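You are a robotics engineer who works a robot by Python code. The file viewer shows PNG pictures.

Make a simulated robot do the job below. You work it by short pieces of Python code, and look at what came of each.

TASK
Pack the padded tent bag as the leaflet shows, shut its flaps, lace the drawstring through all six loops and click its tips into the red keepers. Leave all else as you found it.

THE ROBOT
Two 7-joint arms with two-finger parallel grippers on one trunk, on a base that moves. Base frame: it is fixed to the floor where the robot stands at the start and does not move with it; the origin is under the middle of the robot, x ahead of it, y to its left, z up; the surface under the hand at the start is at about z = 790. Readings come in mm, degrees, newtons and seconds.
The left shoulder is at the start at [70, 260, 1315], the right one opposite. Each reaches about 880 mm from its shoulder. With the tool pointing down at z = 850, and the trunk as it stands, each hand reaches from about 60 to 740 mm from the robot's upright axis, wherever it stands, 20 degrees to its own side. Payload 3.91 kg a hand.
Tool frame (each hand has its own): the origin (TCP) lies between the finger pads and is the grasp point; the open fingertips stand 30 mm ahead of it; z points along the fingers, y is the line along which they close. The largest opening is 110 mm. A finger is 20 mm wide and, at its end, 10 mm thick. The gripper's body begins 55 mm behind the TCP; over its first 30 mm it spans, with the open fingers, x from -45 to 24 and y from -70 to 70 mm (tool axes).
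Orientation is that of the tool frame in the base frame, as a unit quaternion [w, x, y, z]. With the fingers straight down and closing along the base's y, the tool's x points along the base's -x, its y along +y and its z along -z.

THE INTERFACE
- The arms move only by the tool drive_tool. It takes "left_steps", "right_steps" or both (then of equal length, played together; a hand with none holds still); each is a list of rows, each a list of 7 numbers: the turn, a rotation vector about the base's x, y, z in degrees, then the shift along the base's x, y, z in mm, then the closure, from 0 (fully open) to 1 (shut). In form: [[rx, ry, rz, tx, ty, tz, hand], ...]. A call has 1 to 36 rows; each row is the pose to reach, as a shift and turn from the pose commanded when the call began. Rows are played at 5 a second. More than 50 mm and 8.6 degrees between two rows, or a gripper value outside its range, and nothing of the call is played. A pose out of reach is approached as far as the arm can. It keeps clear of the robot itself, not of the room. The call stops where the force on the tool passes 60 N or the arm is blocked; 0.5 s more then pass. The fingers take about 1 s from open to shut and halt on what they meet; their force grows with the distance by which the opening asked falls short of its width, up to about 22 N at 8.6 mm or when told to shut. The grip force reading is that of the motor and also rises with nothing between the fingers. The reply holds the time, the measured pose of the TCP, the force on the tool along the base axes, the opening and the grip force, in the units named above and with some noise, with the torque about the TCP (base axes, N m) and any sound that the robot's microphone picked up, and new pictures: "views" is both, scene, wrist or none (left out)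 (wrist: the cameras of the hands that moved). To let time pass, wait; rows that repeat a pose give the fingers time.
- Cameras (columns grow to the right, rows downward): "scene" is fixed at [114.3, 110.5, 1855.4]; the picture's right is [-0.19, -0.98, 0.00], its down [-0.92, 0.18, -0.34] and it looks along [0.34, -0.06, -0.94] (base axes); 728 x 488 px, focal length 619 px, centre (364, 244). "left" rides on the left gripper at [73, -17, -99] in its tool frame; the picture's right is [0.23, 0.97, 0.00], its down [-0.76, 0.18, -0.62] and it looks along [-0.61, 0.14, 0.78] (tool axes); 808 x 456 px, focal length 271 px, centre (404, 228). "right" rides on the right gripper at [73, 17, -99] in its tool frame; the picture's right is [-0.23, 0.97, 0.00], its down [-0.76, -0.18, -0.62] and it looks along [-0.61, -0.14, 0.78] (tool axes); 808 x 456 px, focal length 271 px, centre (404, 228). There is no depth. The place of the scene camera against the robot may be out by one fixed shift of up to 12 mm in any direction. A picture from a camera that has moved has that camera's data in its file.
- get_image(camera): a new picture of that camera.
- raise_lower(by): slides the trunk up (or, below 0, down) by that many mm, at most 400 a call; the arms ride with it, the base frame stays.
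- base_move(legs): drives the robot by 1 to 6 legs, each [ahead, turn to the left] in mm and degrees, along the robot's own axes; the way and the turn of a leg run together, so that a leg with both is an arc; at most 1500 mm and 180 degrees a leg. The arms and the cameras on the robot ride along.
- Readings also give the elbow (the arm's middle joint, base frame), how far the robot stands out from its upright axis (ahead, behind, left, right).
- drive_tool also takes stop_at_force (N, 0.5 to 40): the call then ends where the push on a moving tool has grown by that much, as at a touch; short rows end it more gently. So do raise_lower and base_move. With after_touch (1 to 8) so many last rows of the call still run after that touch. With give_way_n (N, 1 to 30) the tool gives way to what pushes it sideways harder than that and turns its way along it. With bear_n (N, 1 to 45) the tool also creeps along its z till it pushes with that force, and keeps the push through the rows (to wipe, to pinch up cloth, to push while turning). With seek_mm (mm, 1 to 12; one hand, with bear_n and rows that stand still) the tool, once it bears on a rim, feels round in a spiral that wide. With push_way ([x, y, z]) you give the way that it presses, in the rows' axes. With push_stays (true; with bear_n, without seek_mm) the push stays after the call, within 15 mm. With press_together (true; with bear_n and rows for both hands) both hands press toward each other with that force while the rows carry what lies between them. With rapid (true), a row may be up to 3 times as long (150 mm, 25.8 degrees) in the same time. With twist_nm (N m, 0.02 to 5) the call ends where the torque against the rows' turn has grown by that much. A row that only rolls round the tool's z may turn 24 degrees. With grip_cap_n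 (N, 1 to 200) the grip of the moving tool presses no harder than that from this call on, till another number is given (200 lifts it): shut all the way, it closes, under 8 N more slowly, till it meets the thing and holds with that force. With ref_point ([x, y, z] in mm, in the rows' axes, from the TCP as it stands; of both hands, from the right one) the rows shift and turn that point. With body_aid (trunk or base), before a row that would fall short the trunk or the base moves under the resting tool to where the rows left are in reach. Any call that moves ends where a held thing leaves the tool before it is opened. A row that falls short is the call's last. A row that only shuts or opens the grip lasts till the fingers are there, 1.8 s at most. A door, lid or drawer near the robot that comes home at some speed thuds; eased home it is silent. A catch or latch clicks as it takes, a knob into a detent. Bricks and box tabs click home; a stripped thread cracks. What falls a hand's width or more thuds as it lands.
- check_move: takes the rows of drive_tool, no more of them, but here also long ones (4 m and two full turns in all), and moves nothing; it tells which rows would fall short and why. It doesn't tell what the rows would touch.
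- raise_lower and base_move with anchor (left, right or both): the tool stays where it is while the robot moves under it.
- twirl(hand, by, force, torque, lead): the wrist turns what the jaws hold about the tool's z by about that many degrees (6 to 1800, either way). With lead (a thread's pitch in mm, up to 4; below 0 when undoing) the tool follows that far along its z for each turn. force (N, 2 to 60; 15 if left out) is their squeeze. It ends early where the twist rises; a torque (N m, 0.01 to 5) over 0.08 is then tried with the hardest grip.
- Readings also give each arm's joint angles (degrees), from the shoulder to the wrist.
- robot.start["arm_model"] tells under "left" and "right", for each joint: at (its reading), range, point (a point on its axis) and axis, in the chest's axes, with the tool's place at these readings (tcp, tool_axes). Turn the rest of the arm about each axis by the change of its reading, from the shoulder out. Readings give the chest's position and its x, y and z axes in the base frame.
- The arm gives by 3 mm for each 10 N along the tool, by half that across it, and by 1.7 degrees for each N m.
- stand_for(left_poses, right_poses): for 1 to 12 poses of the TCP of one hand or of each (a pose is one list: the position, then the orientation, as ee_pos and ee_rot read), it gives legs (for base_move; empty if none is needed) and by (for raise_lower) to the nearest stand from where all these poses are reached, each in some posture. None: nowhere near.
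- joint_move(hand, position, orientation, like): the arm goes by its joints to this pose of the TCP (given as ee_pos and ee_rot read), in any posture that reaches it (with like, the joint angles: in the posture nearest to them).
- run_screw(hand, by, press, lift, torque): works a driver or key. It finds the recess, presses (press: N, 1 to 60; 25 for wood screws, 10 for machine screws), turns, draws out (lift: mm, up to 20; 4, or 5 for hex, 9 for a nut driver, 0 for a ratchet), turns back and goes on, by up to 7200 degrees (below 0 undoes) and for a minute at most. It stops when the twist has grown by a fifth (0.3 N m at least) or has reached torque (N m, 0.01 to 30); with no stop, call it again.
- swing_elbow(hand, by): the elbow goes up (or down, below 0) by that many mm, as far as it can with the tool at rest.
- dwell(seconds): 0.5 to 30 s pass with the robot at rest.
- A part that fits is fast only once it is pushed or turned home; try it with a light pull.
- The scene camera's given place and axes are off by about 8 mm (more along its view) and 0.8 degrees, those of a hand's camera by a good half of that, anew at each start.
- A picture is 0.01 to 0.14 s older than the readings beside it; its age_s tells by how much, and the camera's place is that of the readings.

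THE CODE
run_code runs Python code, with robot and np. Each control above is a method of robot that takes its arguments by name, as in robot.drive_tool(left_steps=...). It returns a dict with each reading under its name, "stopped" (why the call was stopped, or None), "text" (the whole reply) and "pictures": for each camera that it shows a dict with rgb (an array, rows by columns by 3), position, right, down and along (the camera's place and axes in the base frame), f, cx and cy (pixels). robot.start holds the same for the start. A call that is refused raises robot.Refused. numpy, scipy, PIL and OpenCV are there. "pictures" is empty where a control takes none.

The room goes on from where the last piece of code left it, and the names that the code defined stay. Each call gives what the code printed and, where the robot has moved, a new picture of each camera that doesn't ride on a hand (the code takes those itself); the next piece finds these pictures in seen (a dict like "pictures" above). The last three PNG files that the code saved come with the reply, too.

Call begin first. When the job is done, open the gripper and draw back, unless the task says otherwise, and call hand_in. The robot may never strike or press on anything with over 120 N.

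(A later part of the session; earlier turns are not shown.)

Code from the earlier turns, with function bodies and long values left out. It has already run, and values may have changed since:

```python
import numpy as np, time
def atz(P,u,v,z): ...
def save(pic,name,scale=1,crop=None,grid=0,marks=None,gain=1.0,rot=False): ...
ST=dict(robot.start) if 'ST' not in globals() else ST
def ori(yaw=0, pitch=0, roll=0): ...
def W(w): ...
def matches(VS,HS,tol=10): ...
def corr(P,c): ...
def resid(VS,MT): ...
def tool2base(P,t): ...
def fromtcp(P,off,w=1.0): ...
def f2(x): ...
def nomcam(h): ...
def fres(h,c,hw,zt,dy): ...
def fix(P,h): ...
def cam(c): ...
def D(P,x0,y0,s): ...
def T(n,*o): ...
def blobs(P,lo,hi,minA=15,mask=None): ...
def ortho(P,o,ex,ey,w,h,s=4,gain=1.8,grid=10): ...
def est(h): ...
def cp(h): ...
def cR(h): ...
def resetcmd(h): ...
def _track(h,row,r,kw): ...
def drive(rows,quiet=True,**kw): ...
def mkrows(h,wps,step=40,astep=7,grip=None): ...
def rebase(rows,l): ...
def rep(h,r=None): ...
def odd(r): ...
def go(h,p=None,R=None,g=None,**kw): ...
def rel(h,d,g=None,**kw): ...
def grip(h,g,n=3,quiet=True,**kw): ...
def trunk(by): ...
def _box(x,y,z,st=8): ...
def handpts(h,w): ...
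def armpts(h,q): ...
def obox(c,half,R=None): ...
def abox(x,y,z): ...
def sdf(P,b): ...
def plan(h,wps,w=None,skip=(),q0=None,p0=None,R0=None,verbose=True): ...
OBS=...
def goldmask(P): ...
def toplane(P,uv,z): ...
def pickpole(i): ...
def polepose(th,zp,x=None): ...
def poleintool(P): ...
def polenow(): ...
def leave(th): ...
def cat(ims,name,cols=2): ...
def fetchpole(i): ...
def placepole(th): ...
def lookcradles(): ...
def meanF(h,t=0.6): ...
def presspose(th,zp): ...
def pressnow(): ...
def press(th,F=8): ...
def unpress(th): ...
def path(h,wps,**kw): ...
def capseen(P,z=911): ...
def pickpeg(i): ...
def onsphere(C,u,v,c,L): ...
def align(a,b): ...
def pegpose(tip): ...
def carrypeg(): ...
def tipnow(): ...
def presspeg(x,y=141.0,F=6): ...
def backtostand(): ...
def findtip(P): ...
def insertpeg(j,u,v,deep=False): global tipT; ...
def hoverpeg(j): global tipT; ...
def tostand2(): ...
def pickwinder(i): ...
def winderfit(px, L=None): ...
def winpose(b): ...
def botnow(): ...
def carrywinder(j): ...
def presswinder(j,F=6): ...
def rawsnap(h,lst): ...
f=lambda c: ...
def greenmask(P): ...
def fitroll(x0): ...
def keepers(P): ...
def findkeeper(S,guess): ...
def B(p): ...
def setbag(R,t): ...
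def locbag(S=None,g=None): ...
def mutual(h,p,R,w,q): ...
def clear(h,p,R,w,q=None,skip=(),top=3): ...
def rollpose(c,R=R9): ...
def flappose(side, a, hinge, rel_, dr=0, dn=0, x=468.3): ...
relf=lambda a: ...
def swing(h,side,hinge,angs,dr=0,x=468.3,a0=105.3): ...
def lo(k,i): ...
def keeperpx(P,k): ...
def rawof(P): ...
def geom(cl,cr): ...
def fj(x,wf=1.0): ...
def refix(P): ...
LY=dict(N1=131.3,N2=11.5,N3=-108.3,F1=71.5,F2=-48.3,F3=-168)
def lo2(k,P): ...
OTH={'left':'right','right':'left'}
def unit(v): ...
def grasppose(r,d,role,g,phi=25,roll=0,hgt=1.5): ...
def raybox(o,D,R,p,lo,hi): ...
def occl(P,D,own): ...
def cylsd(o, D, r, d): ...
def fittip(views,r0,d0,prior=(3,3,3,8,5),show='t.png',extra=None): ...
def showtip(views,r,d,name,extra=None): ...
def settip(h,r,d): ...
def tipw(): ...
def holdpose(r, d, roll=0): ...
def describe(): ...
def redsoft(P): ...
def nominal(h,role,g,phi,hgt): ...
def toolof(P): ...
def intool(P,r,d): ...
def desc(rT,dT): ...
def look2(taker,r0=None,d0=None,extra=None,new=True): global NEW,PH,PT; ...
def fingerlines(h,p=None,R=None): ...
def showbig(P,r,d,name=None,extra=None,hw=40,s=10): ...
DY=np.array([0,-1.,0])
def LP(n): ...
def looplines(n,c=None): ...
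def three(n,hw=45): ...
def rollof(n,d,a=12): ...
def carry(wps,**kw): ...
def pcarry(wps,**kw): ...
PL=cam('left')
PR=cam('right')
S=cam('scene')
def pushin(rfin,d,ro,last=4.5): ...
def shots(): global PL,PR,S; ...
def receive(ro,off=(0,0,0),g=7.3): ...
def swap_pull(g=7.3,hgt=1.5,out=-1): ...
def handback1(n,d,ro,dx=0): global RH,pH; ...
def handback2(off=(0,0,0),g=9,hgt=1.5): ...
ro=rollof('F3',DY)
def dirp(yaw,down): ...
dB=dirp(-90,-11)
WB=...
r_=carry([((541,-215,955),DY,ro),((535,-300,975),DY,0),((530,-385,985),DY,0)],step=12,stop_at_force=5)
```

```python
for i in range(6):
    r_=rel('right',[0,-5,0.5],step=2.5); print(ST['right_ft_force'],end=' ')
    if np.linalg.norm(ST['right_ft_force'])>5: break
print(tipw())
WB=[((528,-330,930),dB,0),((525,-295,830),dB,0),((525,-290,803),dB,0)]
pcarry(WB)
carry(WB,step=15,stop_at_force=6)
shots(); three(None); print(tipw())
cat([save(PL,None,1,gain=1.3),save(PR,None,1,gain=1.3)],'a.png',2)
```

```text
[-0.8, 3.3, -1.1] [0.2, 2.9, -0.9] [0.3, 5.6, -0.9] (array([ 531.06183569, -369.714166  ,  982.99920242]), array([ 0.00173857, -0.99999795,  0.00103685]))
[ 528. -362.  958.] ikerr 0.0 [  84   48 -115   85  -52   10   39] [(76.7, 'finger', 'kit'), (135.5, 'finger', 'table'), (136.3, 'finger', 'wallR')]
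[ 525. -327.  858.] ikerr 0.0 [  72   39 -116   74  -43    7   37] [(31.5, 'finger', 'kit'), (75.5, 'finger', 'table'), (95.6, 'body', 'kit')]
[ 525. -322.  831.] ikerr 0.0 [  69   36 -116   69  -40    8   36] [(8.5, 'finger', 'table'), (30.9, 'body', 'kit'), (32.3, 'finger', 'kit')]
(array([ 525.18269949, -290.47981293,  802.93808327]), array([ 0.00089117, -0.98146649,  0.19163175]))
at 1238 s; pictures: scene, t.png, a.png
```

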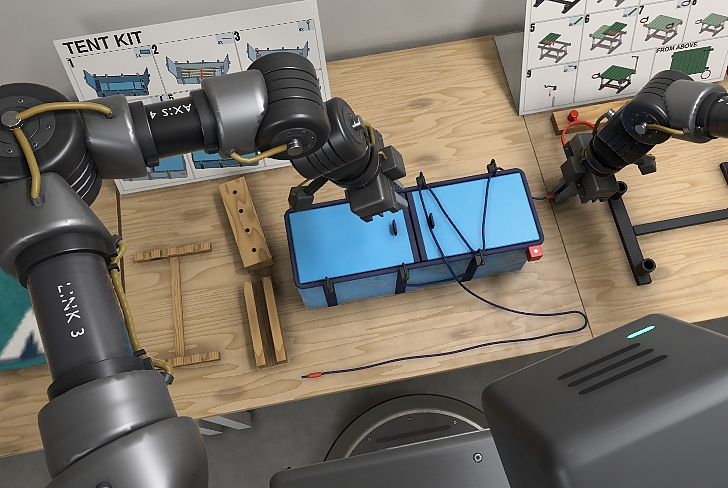

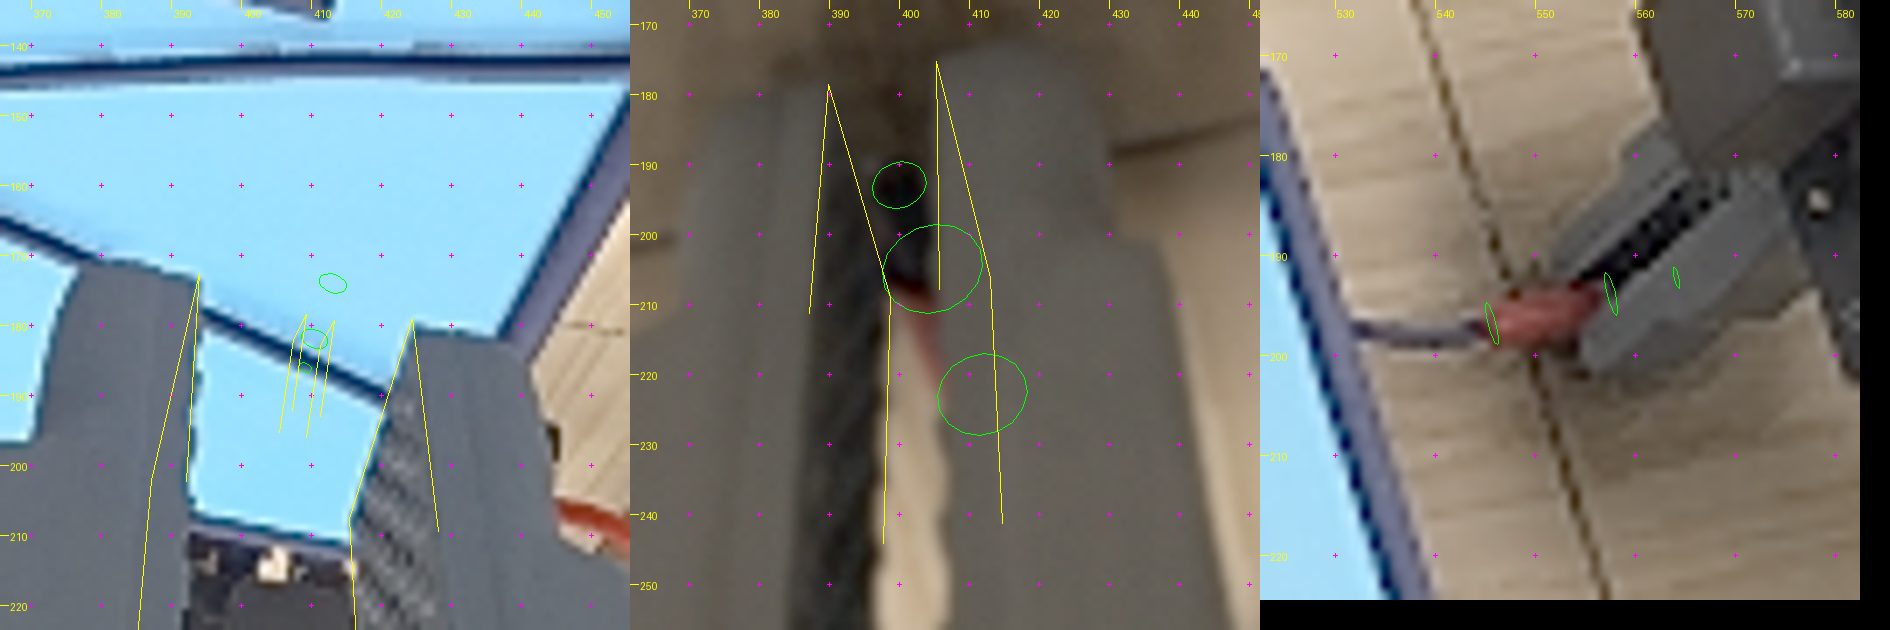

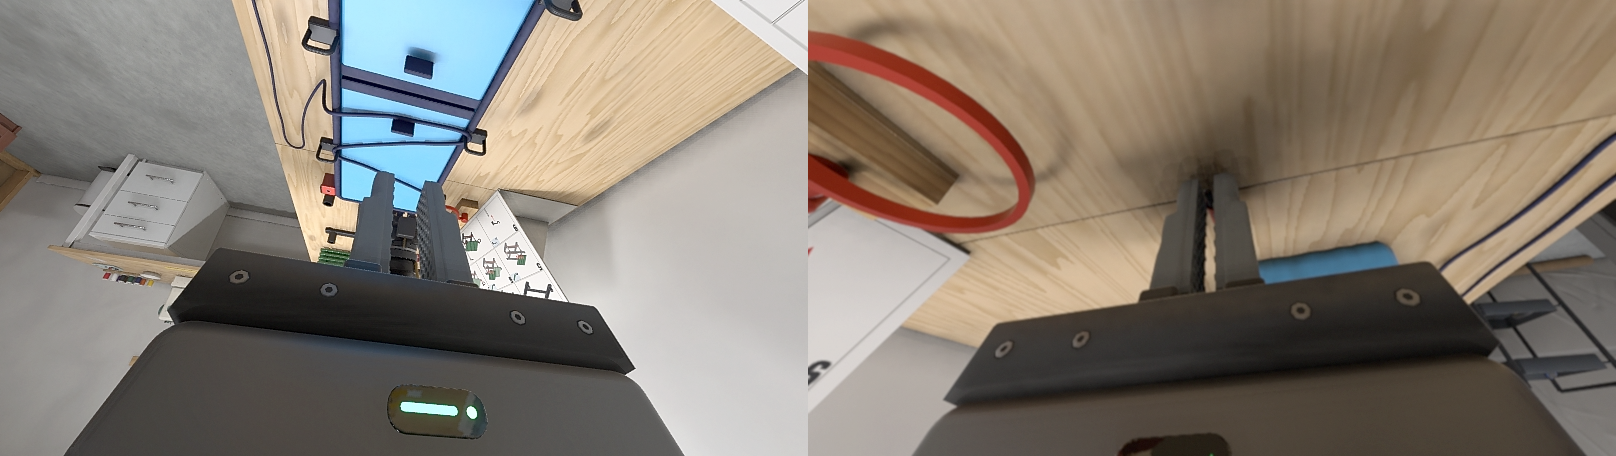

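```python
r_=rel('right',[0,0,-7],step=2,stop_at_force=3); print(tipw(),meanF('right',0.5))
grip('right',W(24),n=4)
rel('right',[0,0,25],step=10); rel('right',[-10,10,90],step=25)
shots(); 
cat([save(S,None,5,(500,160,620,250)),save(PR,None,1,gain=1.3)],'a.png',2); locbag()
```

```text
(array([ 525.23232023, -290.7477274 ,  795.80095521]), array([ 0.00142605, -0.98136941,  0.19212507])) [-0.9  0.5 -0.2]
Traceback (most recent call last):
  File "code143", line 5, in <module>
    cat([save(S,None,5,(500,160,620,250)),save(PR,None,1,gain=1.3)],'a.png',2); locbag()
                                                                                ~~~~~~^^
  File "code87", line 22, in locbag
    K=[atz(S,*findkeeper(S,x),933) for x in g]
              ~~~~~~~~~~^^^^^
  File "code87", line 10, in findkeeper
    n,lab,st,ce=cv2.connectedComponentsWithStats(red.astype(np.uint8)); i=1+np.argmax(st[1:,4])
                                                                            ~~~~~~~~~^^^^^^^^^^
ValueError: attempt to get argmax of an empty sequence
at 1245 s; pictures: scene, a.png
```

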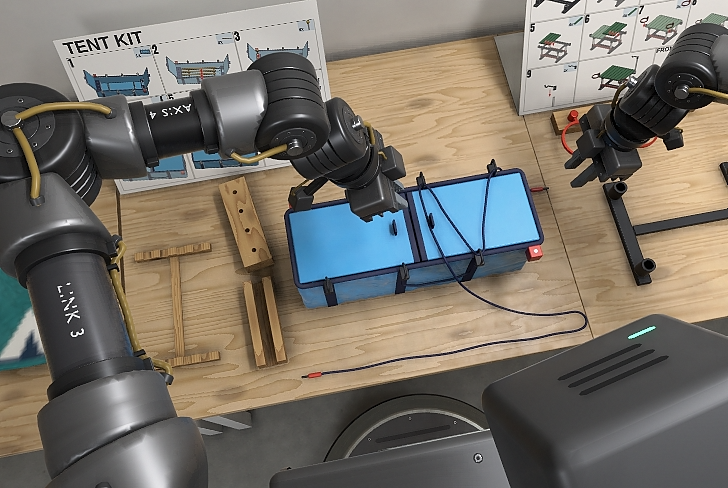

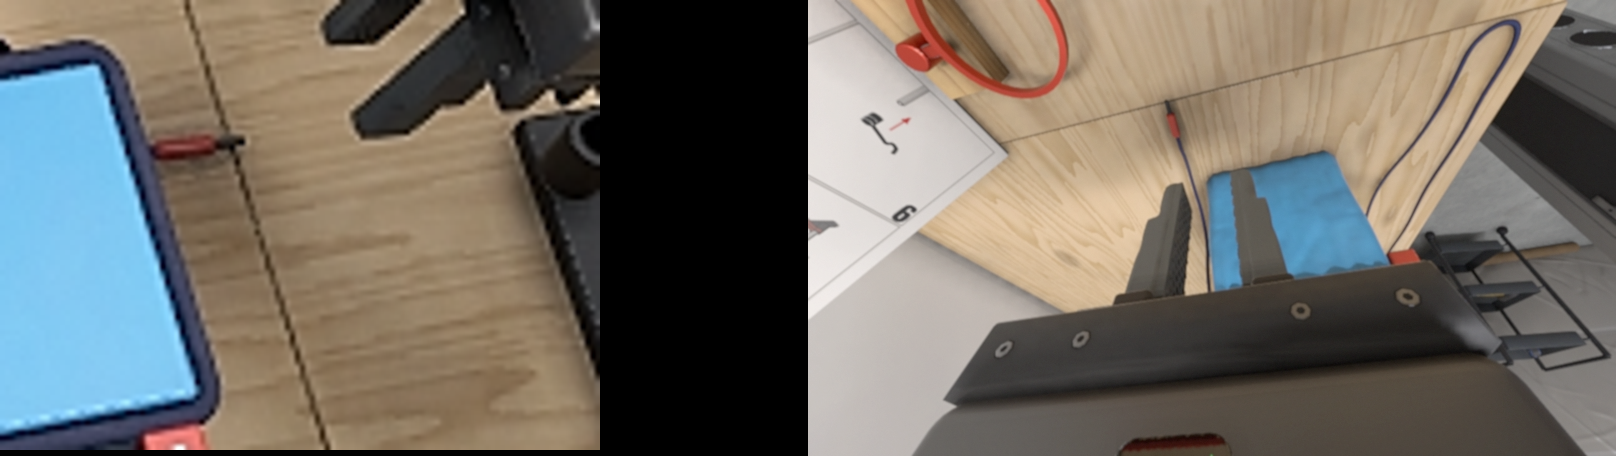

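```python
DP=np.array([0,1.,0])
print(atz(S,313,375.3,794))
rA=np.array([286.3,170,794.]); pA,RA=grasppose(rA,DP,'recv',7,phi=5,hgt=1.6)
plan('left',[((330,170,1060),RA),(pA+[0,0,90],RA),(pA,RA)],w=24)
plan('right',[((480,-330,1060),ori(90,20))])
print(OBS['winders'][:2],OBS['pegs'][:2])
go('right',(480,-330,1060),ori(90,20),step=35)
path('left',[((330,170,1060),RA,W(24)),(pA+[0,0,60],RA)],step=35)
shots(); locbag(S)
cat([save(PL,None,1,gain=1.3),showbig(PL,rA,DP,hw=38,s=6),showbig(S,rA,DP,hw=19,s=12)],'a.png',3)
```

```text
[285.18734986 184.33442259 794.        ]
[ 330.  170. 1060.] ikerr 0.6 [ 115   11 -144  141  -34  -17  108] [(79.5, 'finger', 'N1'), (103.1, 'finger', 'N1b'), (103.3, 'finger', 'wallN')]
[286. 198. 911.] ikerr 0.1 [  85   19 -144  131  -38  -37   94] [(61.2, 'finger', 'winders'), (62.2, 'body', 'N1'), (69.9, 'body', 'N1b')]
[286. 198. 821.] ikerr 0.0 [  72   21 -144  115  -31  -37   80] [(-0.3, 'finger', 'table'), (14.5, 'finger', 'winders'), (52.1, 'body', 'winders')]
[ 480. -330. 1060.] ikerr 0.0 [  94   57 -109  107  -59   11   50] [(89.3, 'finger', 'wallR'), (91.4, 'finger', 'wallF'), (93.3, 'finger', 'lidR')]
(array([390. , 250. , 806.5]), array([78. , 28. , 15.5])) (array([575., 259., 808.]), array([80., 31., 17.]))
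bag yaw 0.05 shift [-0.2 11.9  0. ] len -0.7
at 1249 s; pictures: scene, a.png
```

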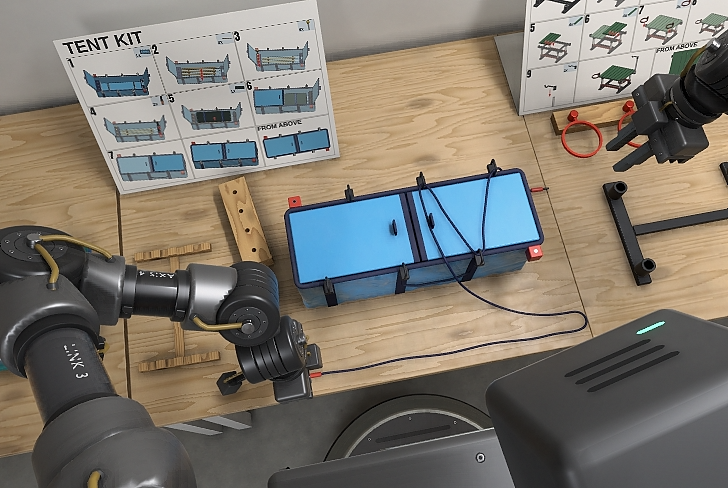

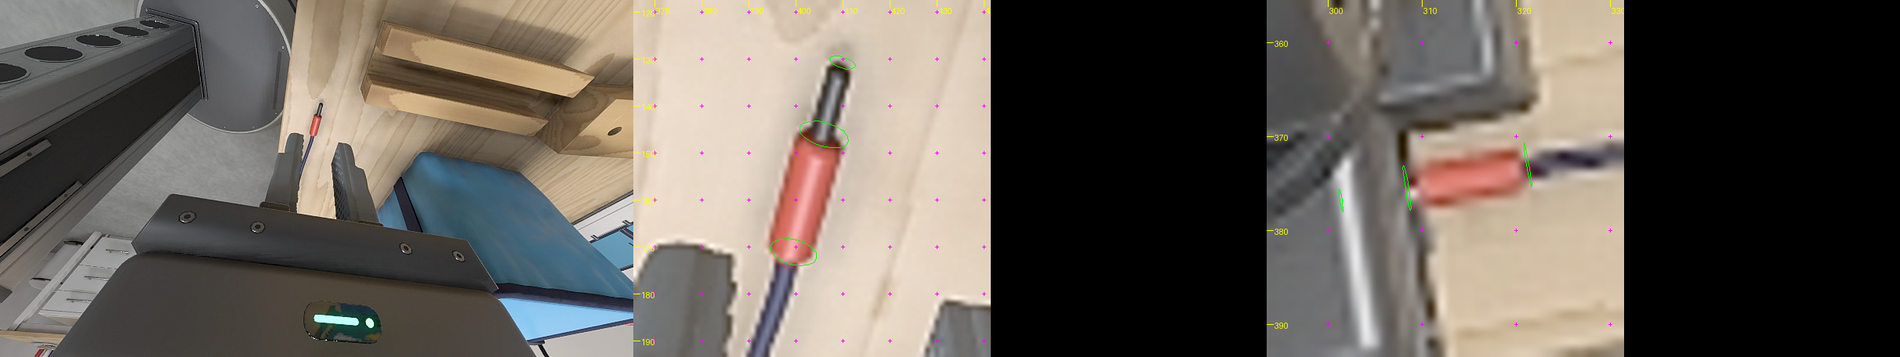

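```python
rA=np.array([285.8,170,794.]); pA,RA=grasppose(rA,DP,'recv',7.3,phi=5,hgt=1.6)
go('left',pA+[0,0,10],RA,g=W(20),step=15)
PL=cam('left'); a=showbig(PL,rA,DP,extra=fingerlines('left',*toolof(PL)),hw=38,s=8)
r_=go('left',pA,RA,step=2,stop_at_force=3); print(cp('left'),pA,meanF('left',0.6))
PL=cam('left'); b=showbig(PL,rA,DP,extra=fingerlines('left',*toolof(PL)),hw=38,s=8)
cat([a,b],'t.png',2)
```

```text
[285.66666667 197.49718272 821.66190293] [285.8        197.27661926 821.41428352] [ 0.  -0.3 -0.6]
at 1252 s; pictures: scene, t.png
```

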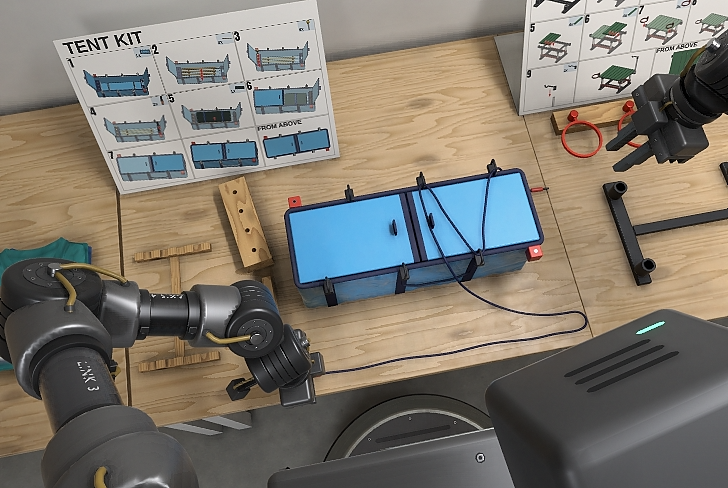

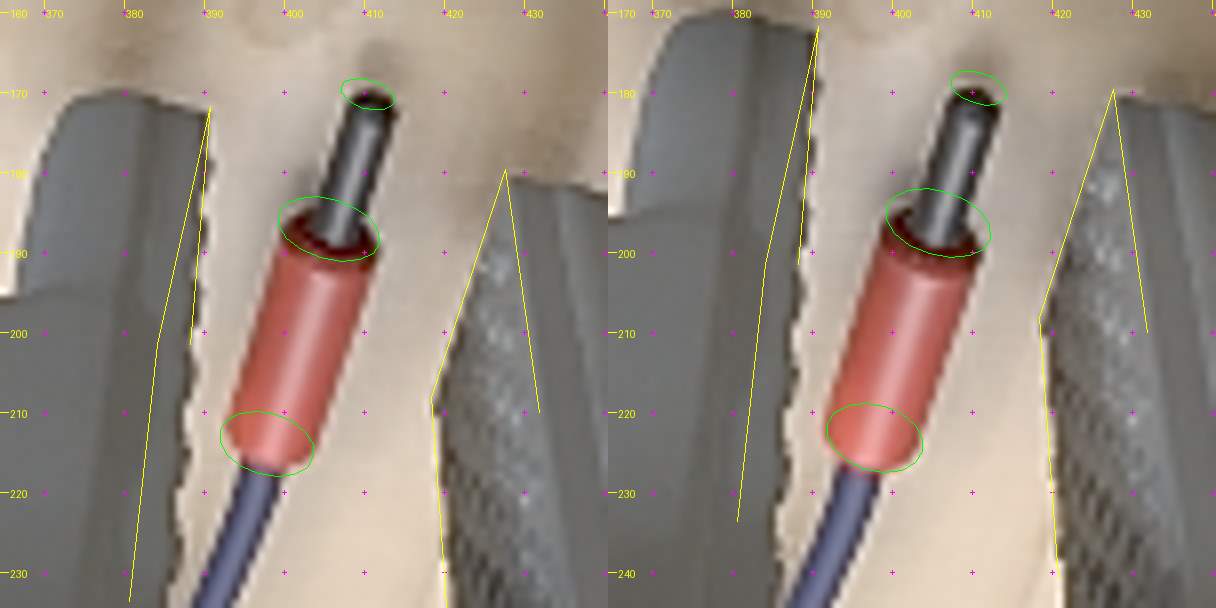

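```python
w=grip('left',1,n=4); print(w)
assert 5.8<w<7.6
nominal('left','recv',6.9,5,1.6)
rel('left',[0,0,25],step=8)
for rl in (22,-22):
    print('roll',rl)
    q=pcarry([((290,150,900),DP,0),((330,60,1000),DP,0),((365,0,1005),DP,rl)])
    p_,R_=grasppose((365,0,1005),DP,'push',9,phi=25,roll=-rl*24/22)
    plan('right',[(p_+[0,-60,40],R_),(p_,R_)],w=20)
shots(); three(None)
```

```text
6.6
roll 22
[290. 178. 927.] ikerr 0.0 [  71   27 -118  130  -66  -37   98] [(28.4, 'finger', 'winders'), (44.9, 'finger', 'table'), (55.8, 'body', 'N1b')]
[ 330.   88. 1027.] ikerr 0.0 [  87   11 -109  131  -73  -18  118] [(52.5, 'finger', 'N1'), (63.8, 'finger', 'N1b'), (78.9, 'finger', 'wallN')]
[ 375.   28. 1030.] ikerr 0.2 [  86    7 -105  101  -69   14   95] [(44.6, 'finger', 'N2'), (68.2, 'finger', 'N2b'), (69.7, 'finger', 'wallN')]
[ 356.  -73. 1065.] ikerr 6.7 [ 106    6 -144  141  -18  -54   95] [(75.0, 'finger', 'N3'), (98.2, 'finger', 'N3b'), (99.6, 'finger', 'wallN')]
[ 356.  -13. 1025.] ikerr 0.3 [ 102   -9 -144  133  -22  -56  108] [(47.2, 'finger', 'N2'), (67.4, 'finger', 'N2b'), (72.3, 'finger', 'wallN')]
roll -22
[290. 178. 927.] ikerr 0.0 [  71   27 -118  130  -66  -37   98] [(28.4, 'finger', 'winders'), (44.9, 'finger', 'table'), (55.8, 'body', 'N1b')]
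[ 330.   88. 1027.] ikerr 0.0 [  87   11 -109  131  -73  -18  118] [(52.5, 'finger', 'N1'), (63.8, 'finger', 'N1b'), (78.9, 'finger', 'wallN')]
[ 355.   28. 1030.] ikerr 0.0 [  92  -11 -118  130  -81  -35  142] [(52.4, 'finger', 'N2'), (74.5, 'finger', 'N2b'), (78.5, 'finger', 'wallN')]
[ 374.  -73. 1065.] ikerr 0.0 [  84   28 -100  115  -56   14   92] [(73.4, 'finger', 'N3'), (95.0, 'finger', 'lidR'), (95.6, 'finger', 'wallN')]
[ 374.  -13. 1025.] ikerr 0.0 [  79   19 -102  106  -54   10   92] [(37.7, 'finger', 'N2'), (59.3, 'finger', 'N2b'), (60.6, 'finger', 'wallN')]
at 1255 s; pictures: scene, t.png
```

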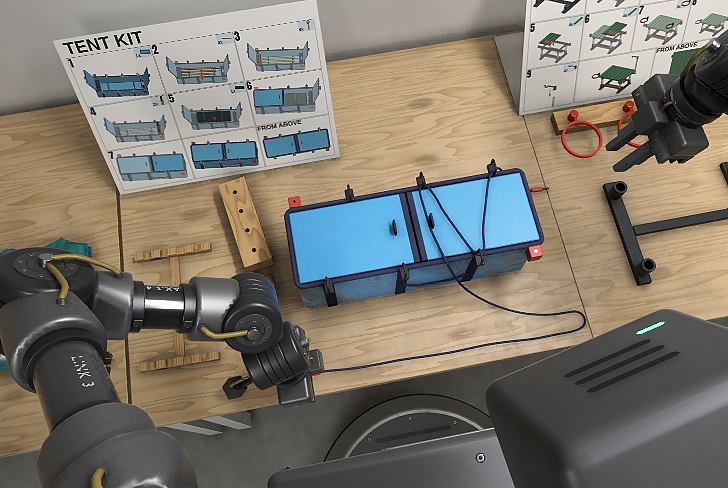

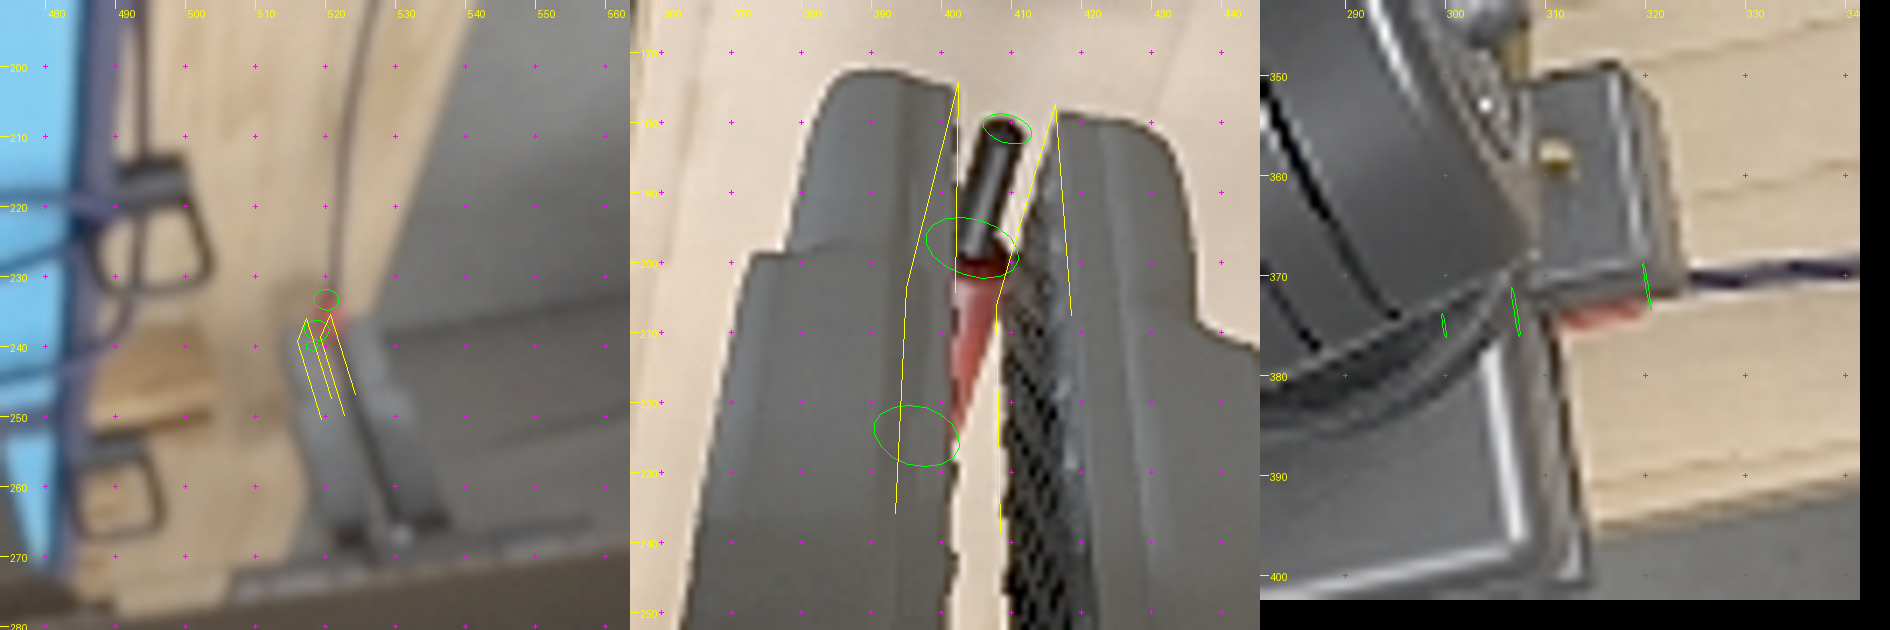

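```python
carry([((290,160,900),DP,0),((325,100,1000),DP,0),((370,30,1005),DP,-16)],step=20)
r,d=tipw()
pH,RH=grasppose(r,d,'push',9,phi=25,roll=30)
plan('right',[(pH+[5,-90,40],RH),(pH+[5,-30,10],RH),(pH+[2,-12,4],RH),(pH,RH)],w=20)
save(cam('scene'),'s.png',2)
```

```text
[ 386.  -73. 1064.] ikerr 0.0 [ 81  27 -98 107 -60  21  89] [(72.1, 'finger', 'N3'), (93.2, 'finger', 'lidR'), (94.1, 'finger', 'wallN')]
[ 386.  -13. 1034.] ikerr 0.0 [ 78  18 -99 100 -58  18  89] [(33.9, 'hand', 'other'), (45.6, 'finger', 'N2'), (66.3, 'finger', 'wallN')]
[ 383.    5. 1028.] ikerr 0.0 [ 77  15 -99  98 -57  18  90] [(15.5, 'hand', 'other'), (36.5, 'finger', 'N2'), (60.5, 'finger', 'N2b')]
[ 381.   17. 1024.] ikerr 0.2 [ 77  14 -99  97 -57  17  90] [(3.3, 'hand', 'other'), (33.3, 'finger', 'N2'), (56.6, 'finger', 'N2b')]
at 1259 s; pictures: scene, s.png
```

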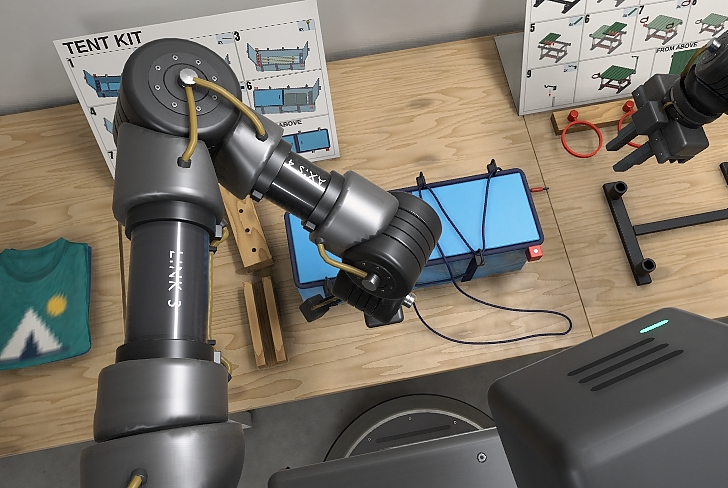

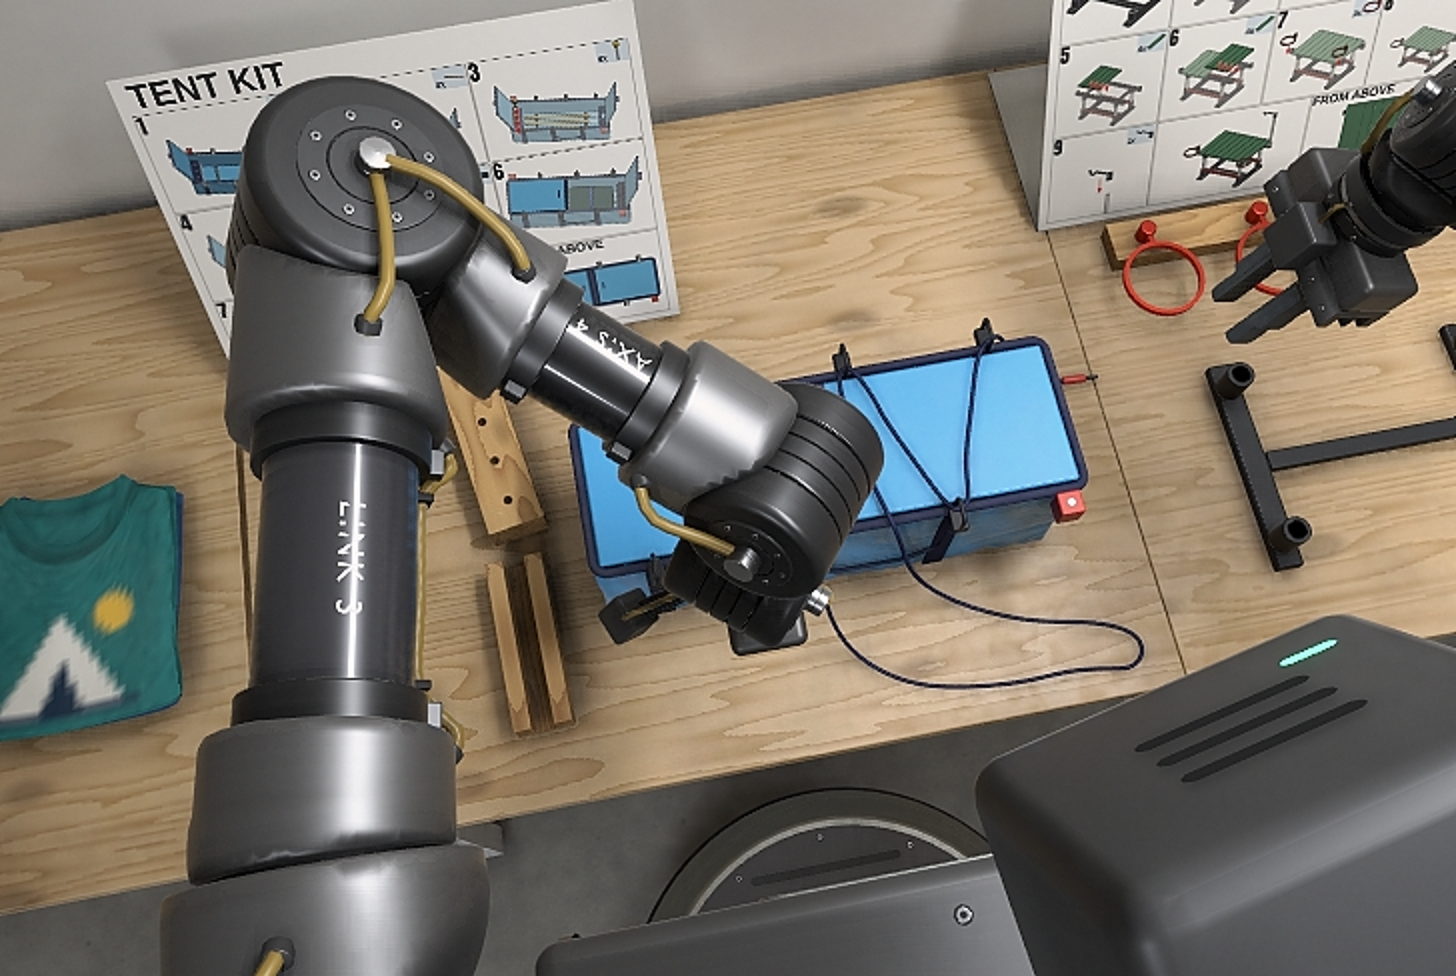

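```python
from scipy.spatial import cKDTree
def hh(h,p,R,w):
    o=OTH[h]; A={k:np.c_[R.apply(v[:,:3])+p,v[:,3]] for k,v in handpts(h,w).items()}; Bq={k:np.c_[cR(o).apply(v[:,:3])+cp(o),v[:,3]] for k,v in handpts(o,ST[o+'_width']).items()}
    out=[]
    for k,a in A.items():
        for m,b in Bq.items():
            D=np.linalg.norm(a[:,None,:3]-b[None,:,:3],axis=2)-a[:,3:4]-b[None,:,3]; out.append((round(float(D.min()),1),k,m))
    return sorted(out)[:4]
for rl in (30,34):
    p_,R_=grasppose(r,d,'push',9,phi=25,roll=rl); print(rl,hh('right',p_,R_,20),hh('right',p_,R_,7))
path('right',[(pH+[5,-90,40],RH,W(20)),(pH+[5,-30,10],RH),(pH+[2,-12,4],RH)],step=25)
shots(); three(None)
```

```text
30 [(3.3, 'body', 'body'), (7.1, 'finger', 'finger'), (24.1, 'finger', 'body'), (34.6, 'body', 'finger')] [(3.3, 'body', 'body'), (6.7, 'finger', 'finger'), (30.1, 'finger', 'body'), (34.6, 'body', 'finger')]
34 [(6.2, 'body', 'body'), (7.2, 'finger', 'finger'), (28.3, 'finger', 'body'), (35.9, 'body', 'finger')] [(6.2, 'body', 'body'), (6.7, 'finger', 'finger'), (34.5, 'finger', 'body'), (35.9, 'body', 'finger')]
at 1263 s; pictures: scene, t.png
```

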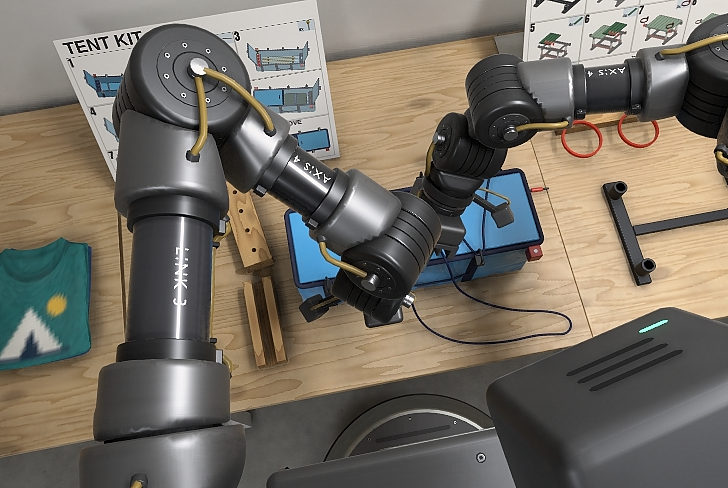

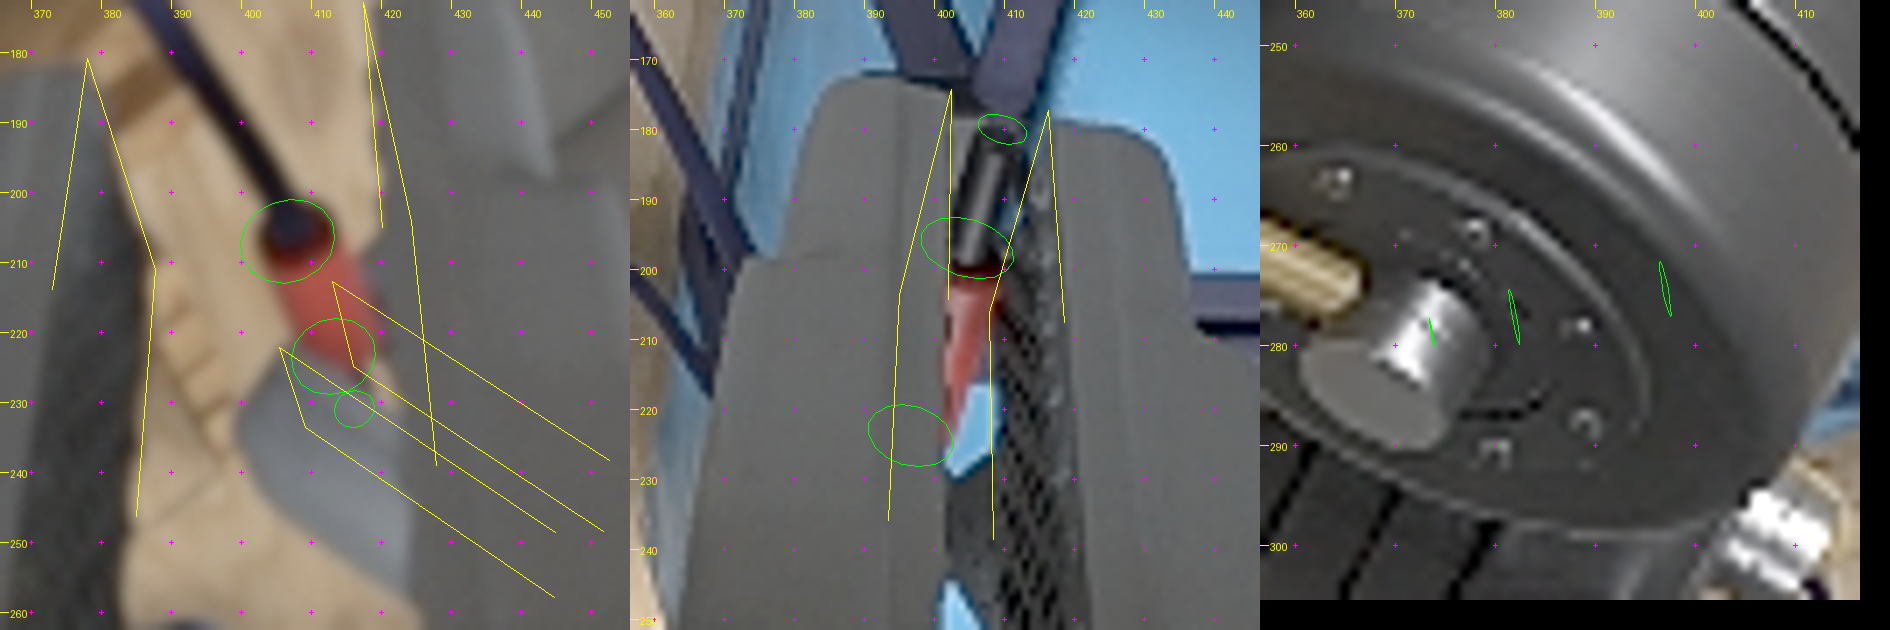

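```python
def pxoff(P,du,dv,p):
    z=(np.array(p)-P['position'])@P['along']; return (P['right']*du+P['down']*dv)*z/P['f']
off=pxoff(PR,1.7,-1.3,r); print(off)
pH,RH=grasppose(r+off,d,'push',9,phi=25,roll=37); print(hh('right',pH,RH,20))
go('right',pH+[2,-12,4],RH,astep=4)
r_=go('right',pH,RH,step=3,stop_at_force=4); print(meanF('right',0.5),ST['left_ft_force'])
shots(); three(None)
```

```text
[-1.24210023 -0.1189611   0.04145061]
[(7.1, 'finger', 'finger'), (9.8, 'body', 'body'), (30.6, 'finger', 'body'), (37.0, 'body', 'finger')]
[0.3 0.3 0.1] [0.2, -0.5, 0.3]
at 1265 s; pictures: scene, t.png
```

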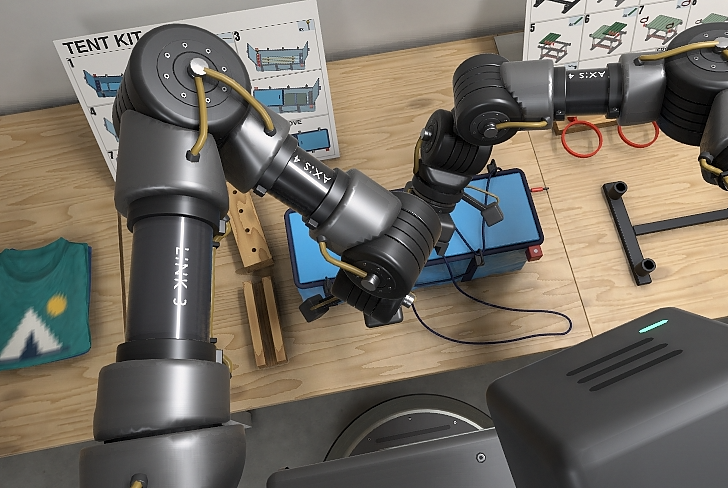

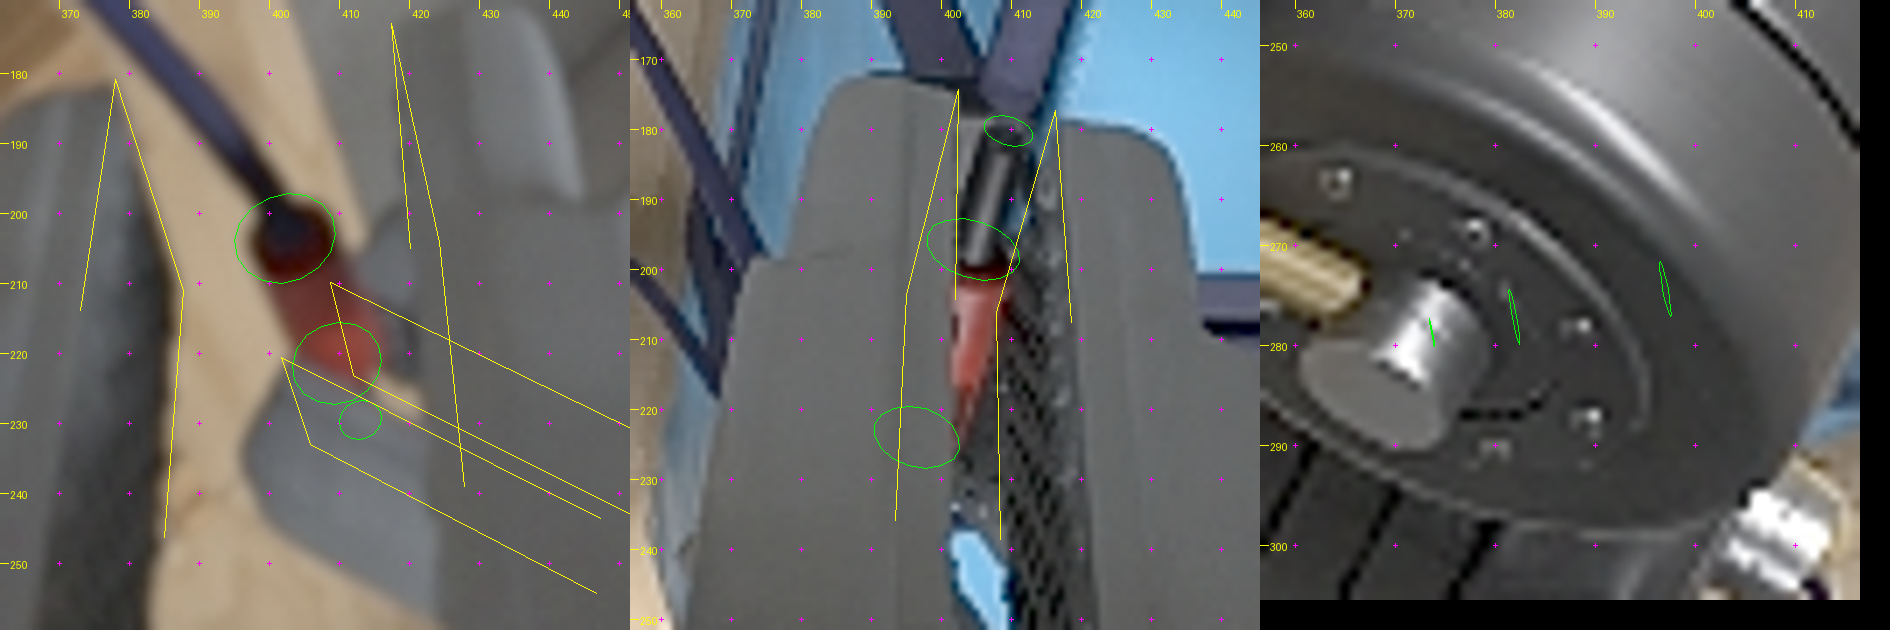

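```python
w=grip('right',1,n=4); print(w,meanF('right',0.5),ST['left_ft_force'])
assert 5.8<w<7.6
grip('left',W(22),n=3); nominal('right','push',9,25,1.5)
rel('left',[-2,18,4],step=8)
shots(); three(None)
for k in LY: LY[k]-=0.5
ro=rollof('N2',DP); rfin=np.array([395.3,LY['N2']-2.2-9,945.2]); print(ro)
pR,RR=grasppose(rfin,DP,'recv',7,phi=25,hgt=1.5,roll=ro)
plan('left',[(cp('left')+[0,40,20],cR('left')),(pR+[0,75,60],RR),(pR+[0,20,5],RR),(pR,RR)],w=20)
pcarry([((370,-10,1000),DP,0),((380,-30,975),DP,ro),(rfin-DP*33+[0,0,14],DP,ro),(rfin-DP*32,DP,ro),(rfin,DP,ro)])
```

```text
6.6 [ 0.5 -0.1  0.5] [-0.5, 0.5, 0.0]
-12.0
[ 360.  116. 1056.] ikerr 0.0 [  98    7 -121  140  -70  -33  130] [(41.9, 'hand', 'other'), (68.3, 'finger', 'N1'), (89.1, 'finger', 'N1b')]
[ 391.  112. 1026.] ikerr 0.1 [  82   35 -111  131  -46  -32   79] [(42.5, 'finger', 'N1'), (51.2, 'hand', 'other'), (63.2, 'finger', 'wallN')]
[391.  57. 971.] ikerr 0.0 [  74   25 -111  121  -42  -37   75] [(9.6, 'finger', 'lidL'), (10.5, 'finger', 'wallN'), (13.1, 'hand', 'other')]
[391.  37. 966.] ikerr 0.0 [  73   22 -111  119  -43  -37   77] [(0.9, 'hand', 'other'), (1.5, 'finger', 'N2'), (4.6, 'finger', 'lidL')]
[ 370.  -23. 1021.] ikerr 0.0 [  79   20 -104  122  -54  -21   93] [(24.5, 'hand', 'other'), (34.5, 'finger', 'N2'), (57.9, 'finger', 'N2b')]
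[376. -43. 996.] ikerr 0.0 [  75   22 -107  125  -51  -39   85] [(34.5, 'finger', 'N2'), (36.9, 'finger', 'wallN'), (37.2, 'finger', 'lidR')]
[391. -46. 980.] ikerr 0.0 [  73   24 -107  121  -48  -37   78] [(18.4, 'finger', 'lidR'), (18.4, 'finger', 'wallN'), (26.5, 'finger', 'lidL')]
[391. -45. 966.] ikerr 0.0 [  71   24 -107  119  -46  -37   75] [(4.6, 'finger', 'wallN'), (4.7, 'finger', 'lidR'), (13.7, 'finger', 'lidL')]
[391. -13. 966.] ikerr 0.0 [  71   18 -107  117  -48  -38   79] [(-1.5, 'finger', 'N2'), (4.6, 'finger', 'lidL'), (4.6, 'finger', 'wallN')]
at 1269 s; pictures: scene, t.png
```

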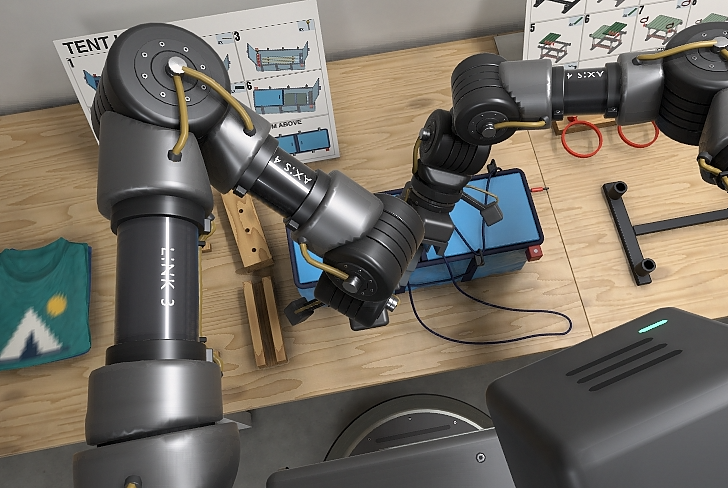

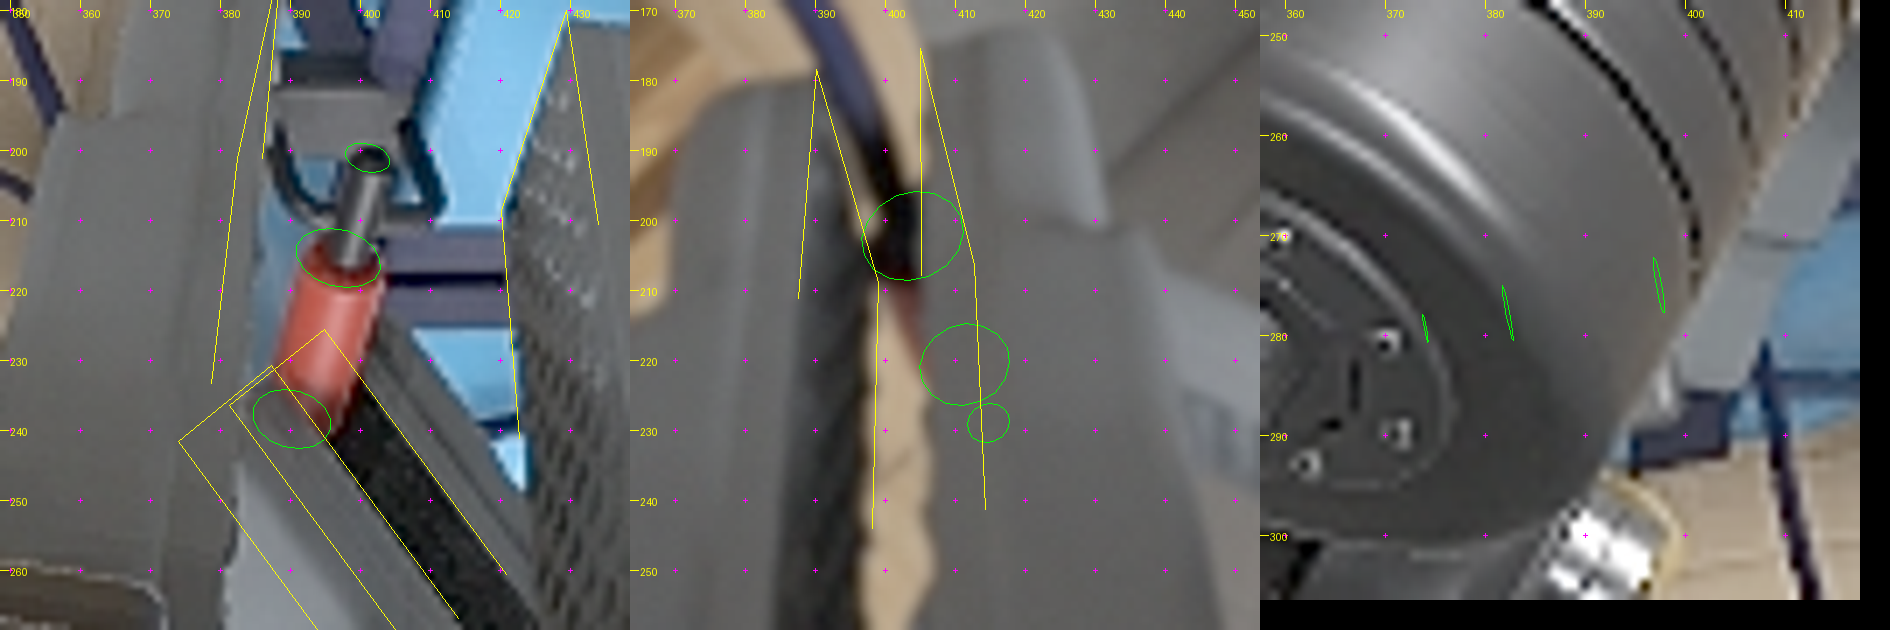

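```python
path('left',[(cp('left')+[0,40,20],cR('left')),(pR+[0,75,60],RR,W(20))],step=20)
carry([((372,-5,1000),DP,0),((385,-28,975),DP,ro),(rfin-DP*29+[0,0,10],DP,ro)],step=12,stop_at_force=5)
go('left',pR+[0,20,5],RR,step=15)
shots(); print(tipw()); three('N2',hw=50)
cat([save(PL,None,1,gain=1.3),save(PR,None,1,gain=1.3)],'a.png',2)
```

```text
(array([395.1375698 , -29.46063836, 955.23902843]), array([ 0.00001855,  0.99999965, -0.00083299]))
at 1277 s; pictures: scene, t.png, a.png
```

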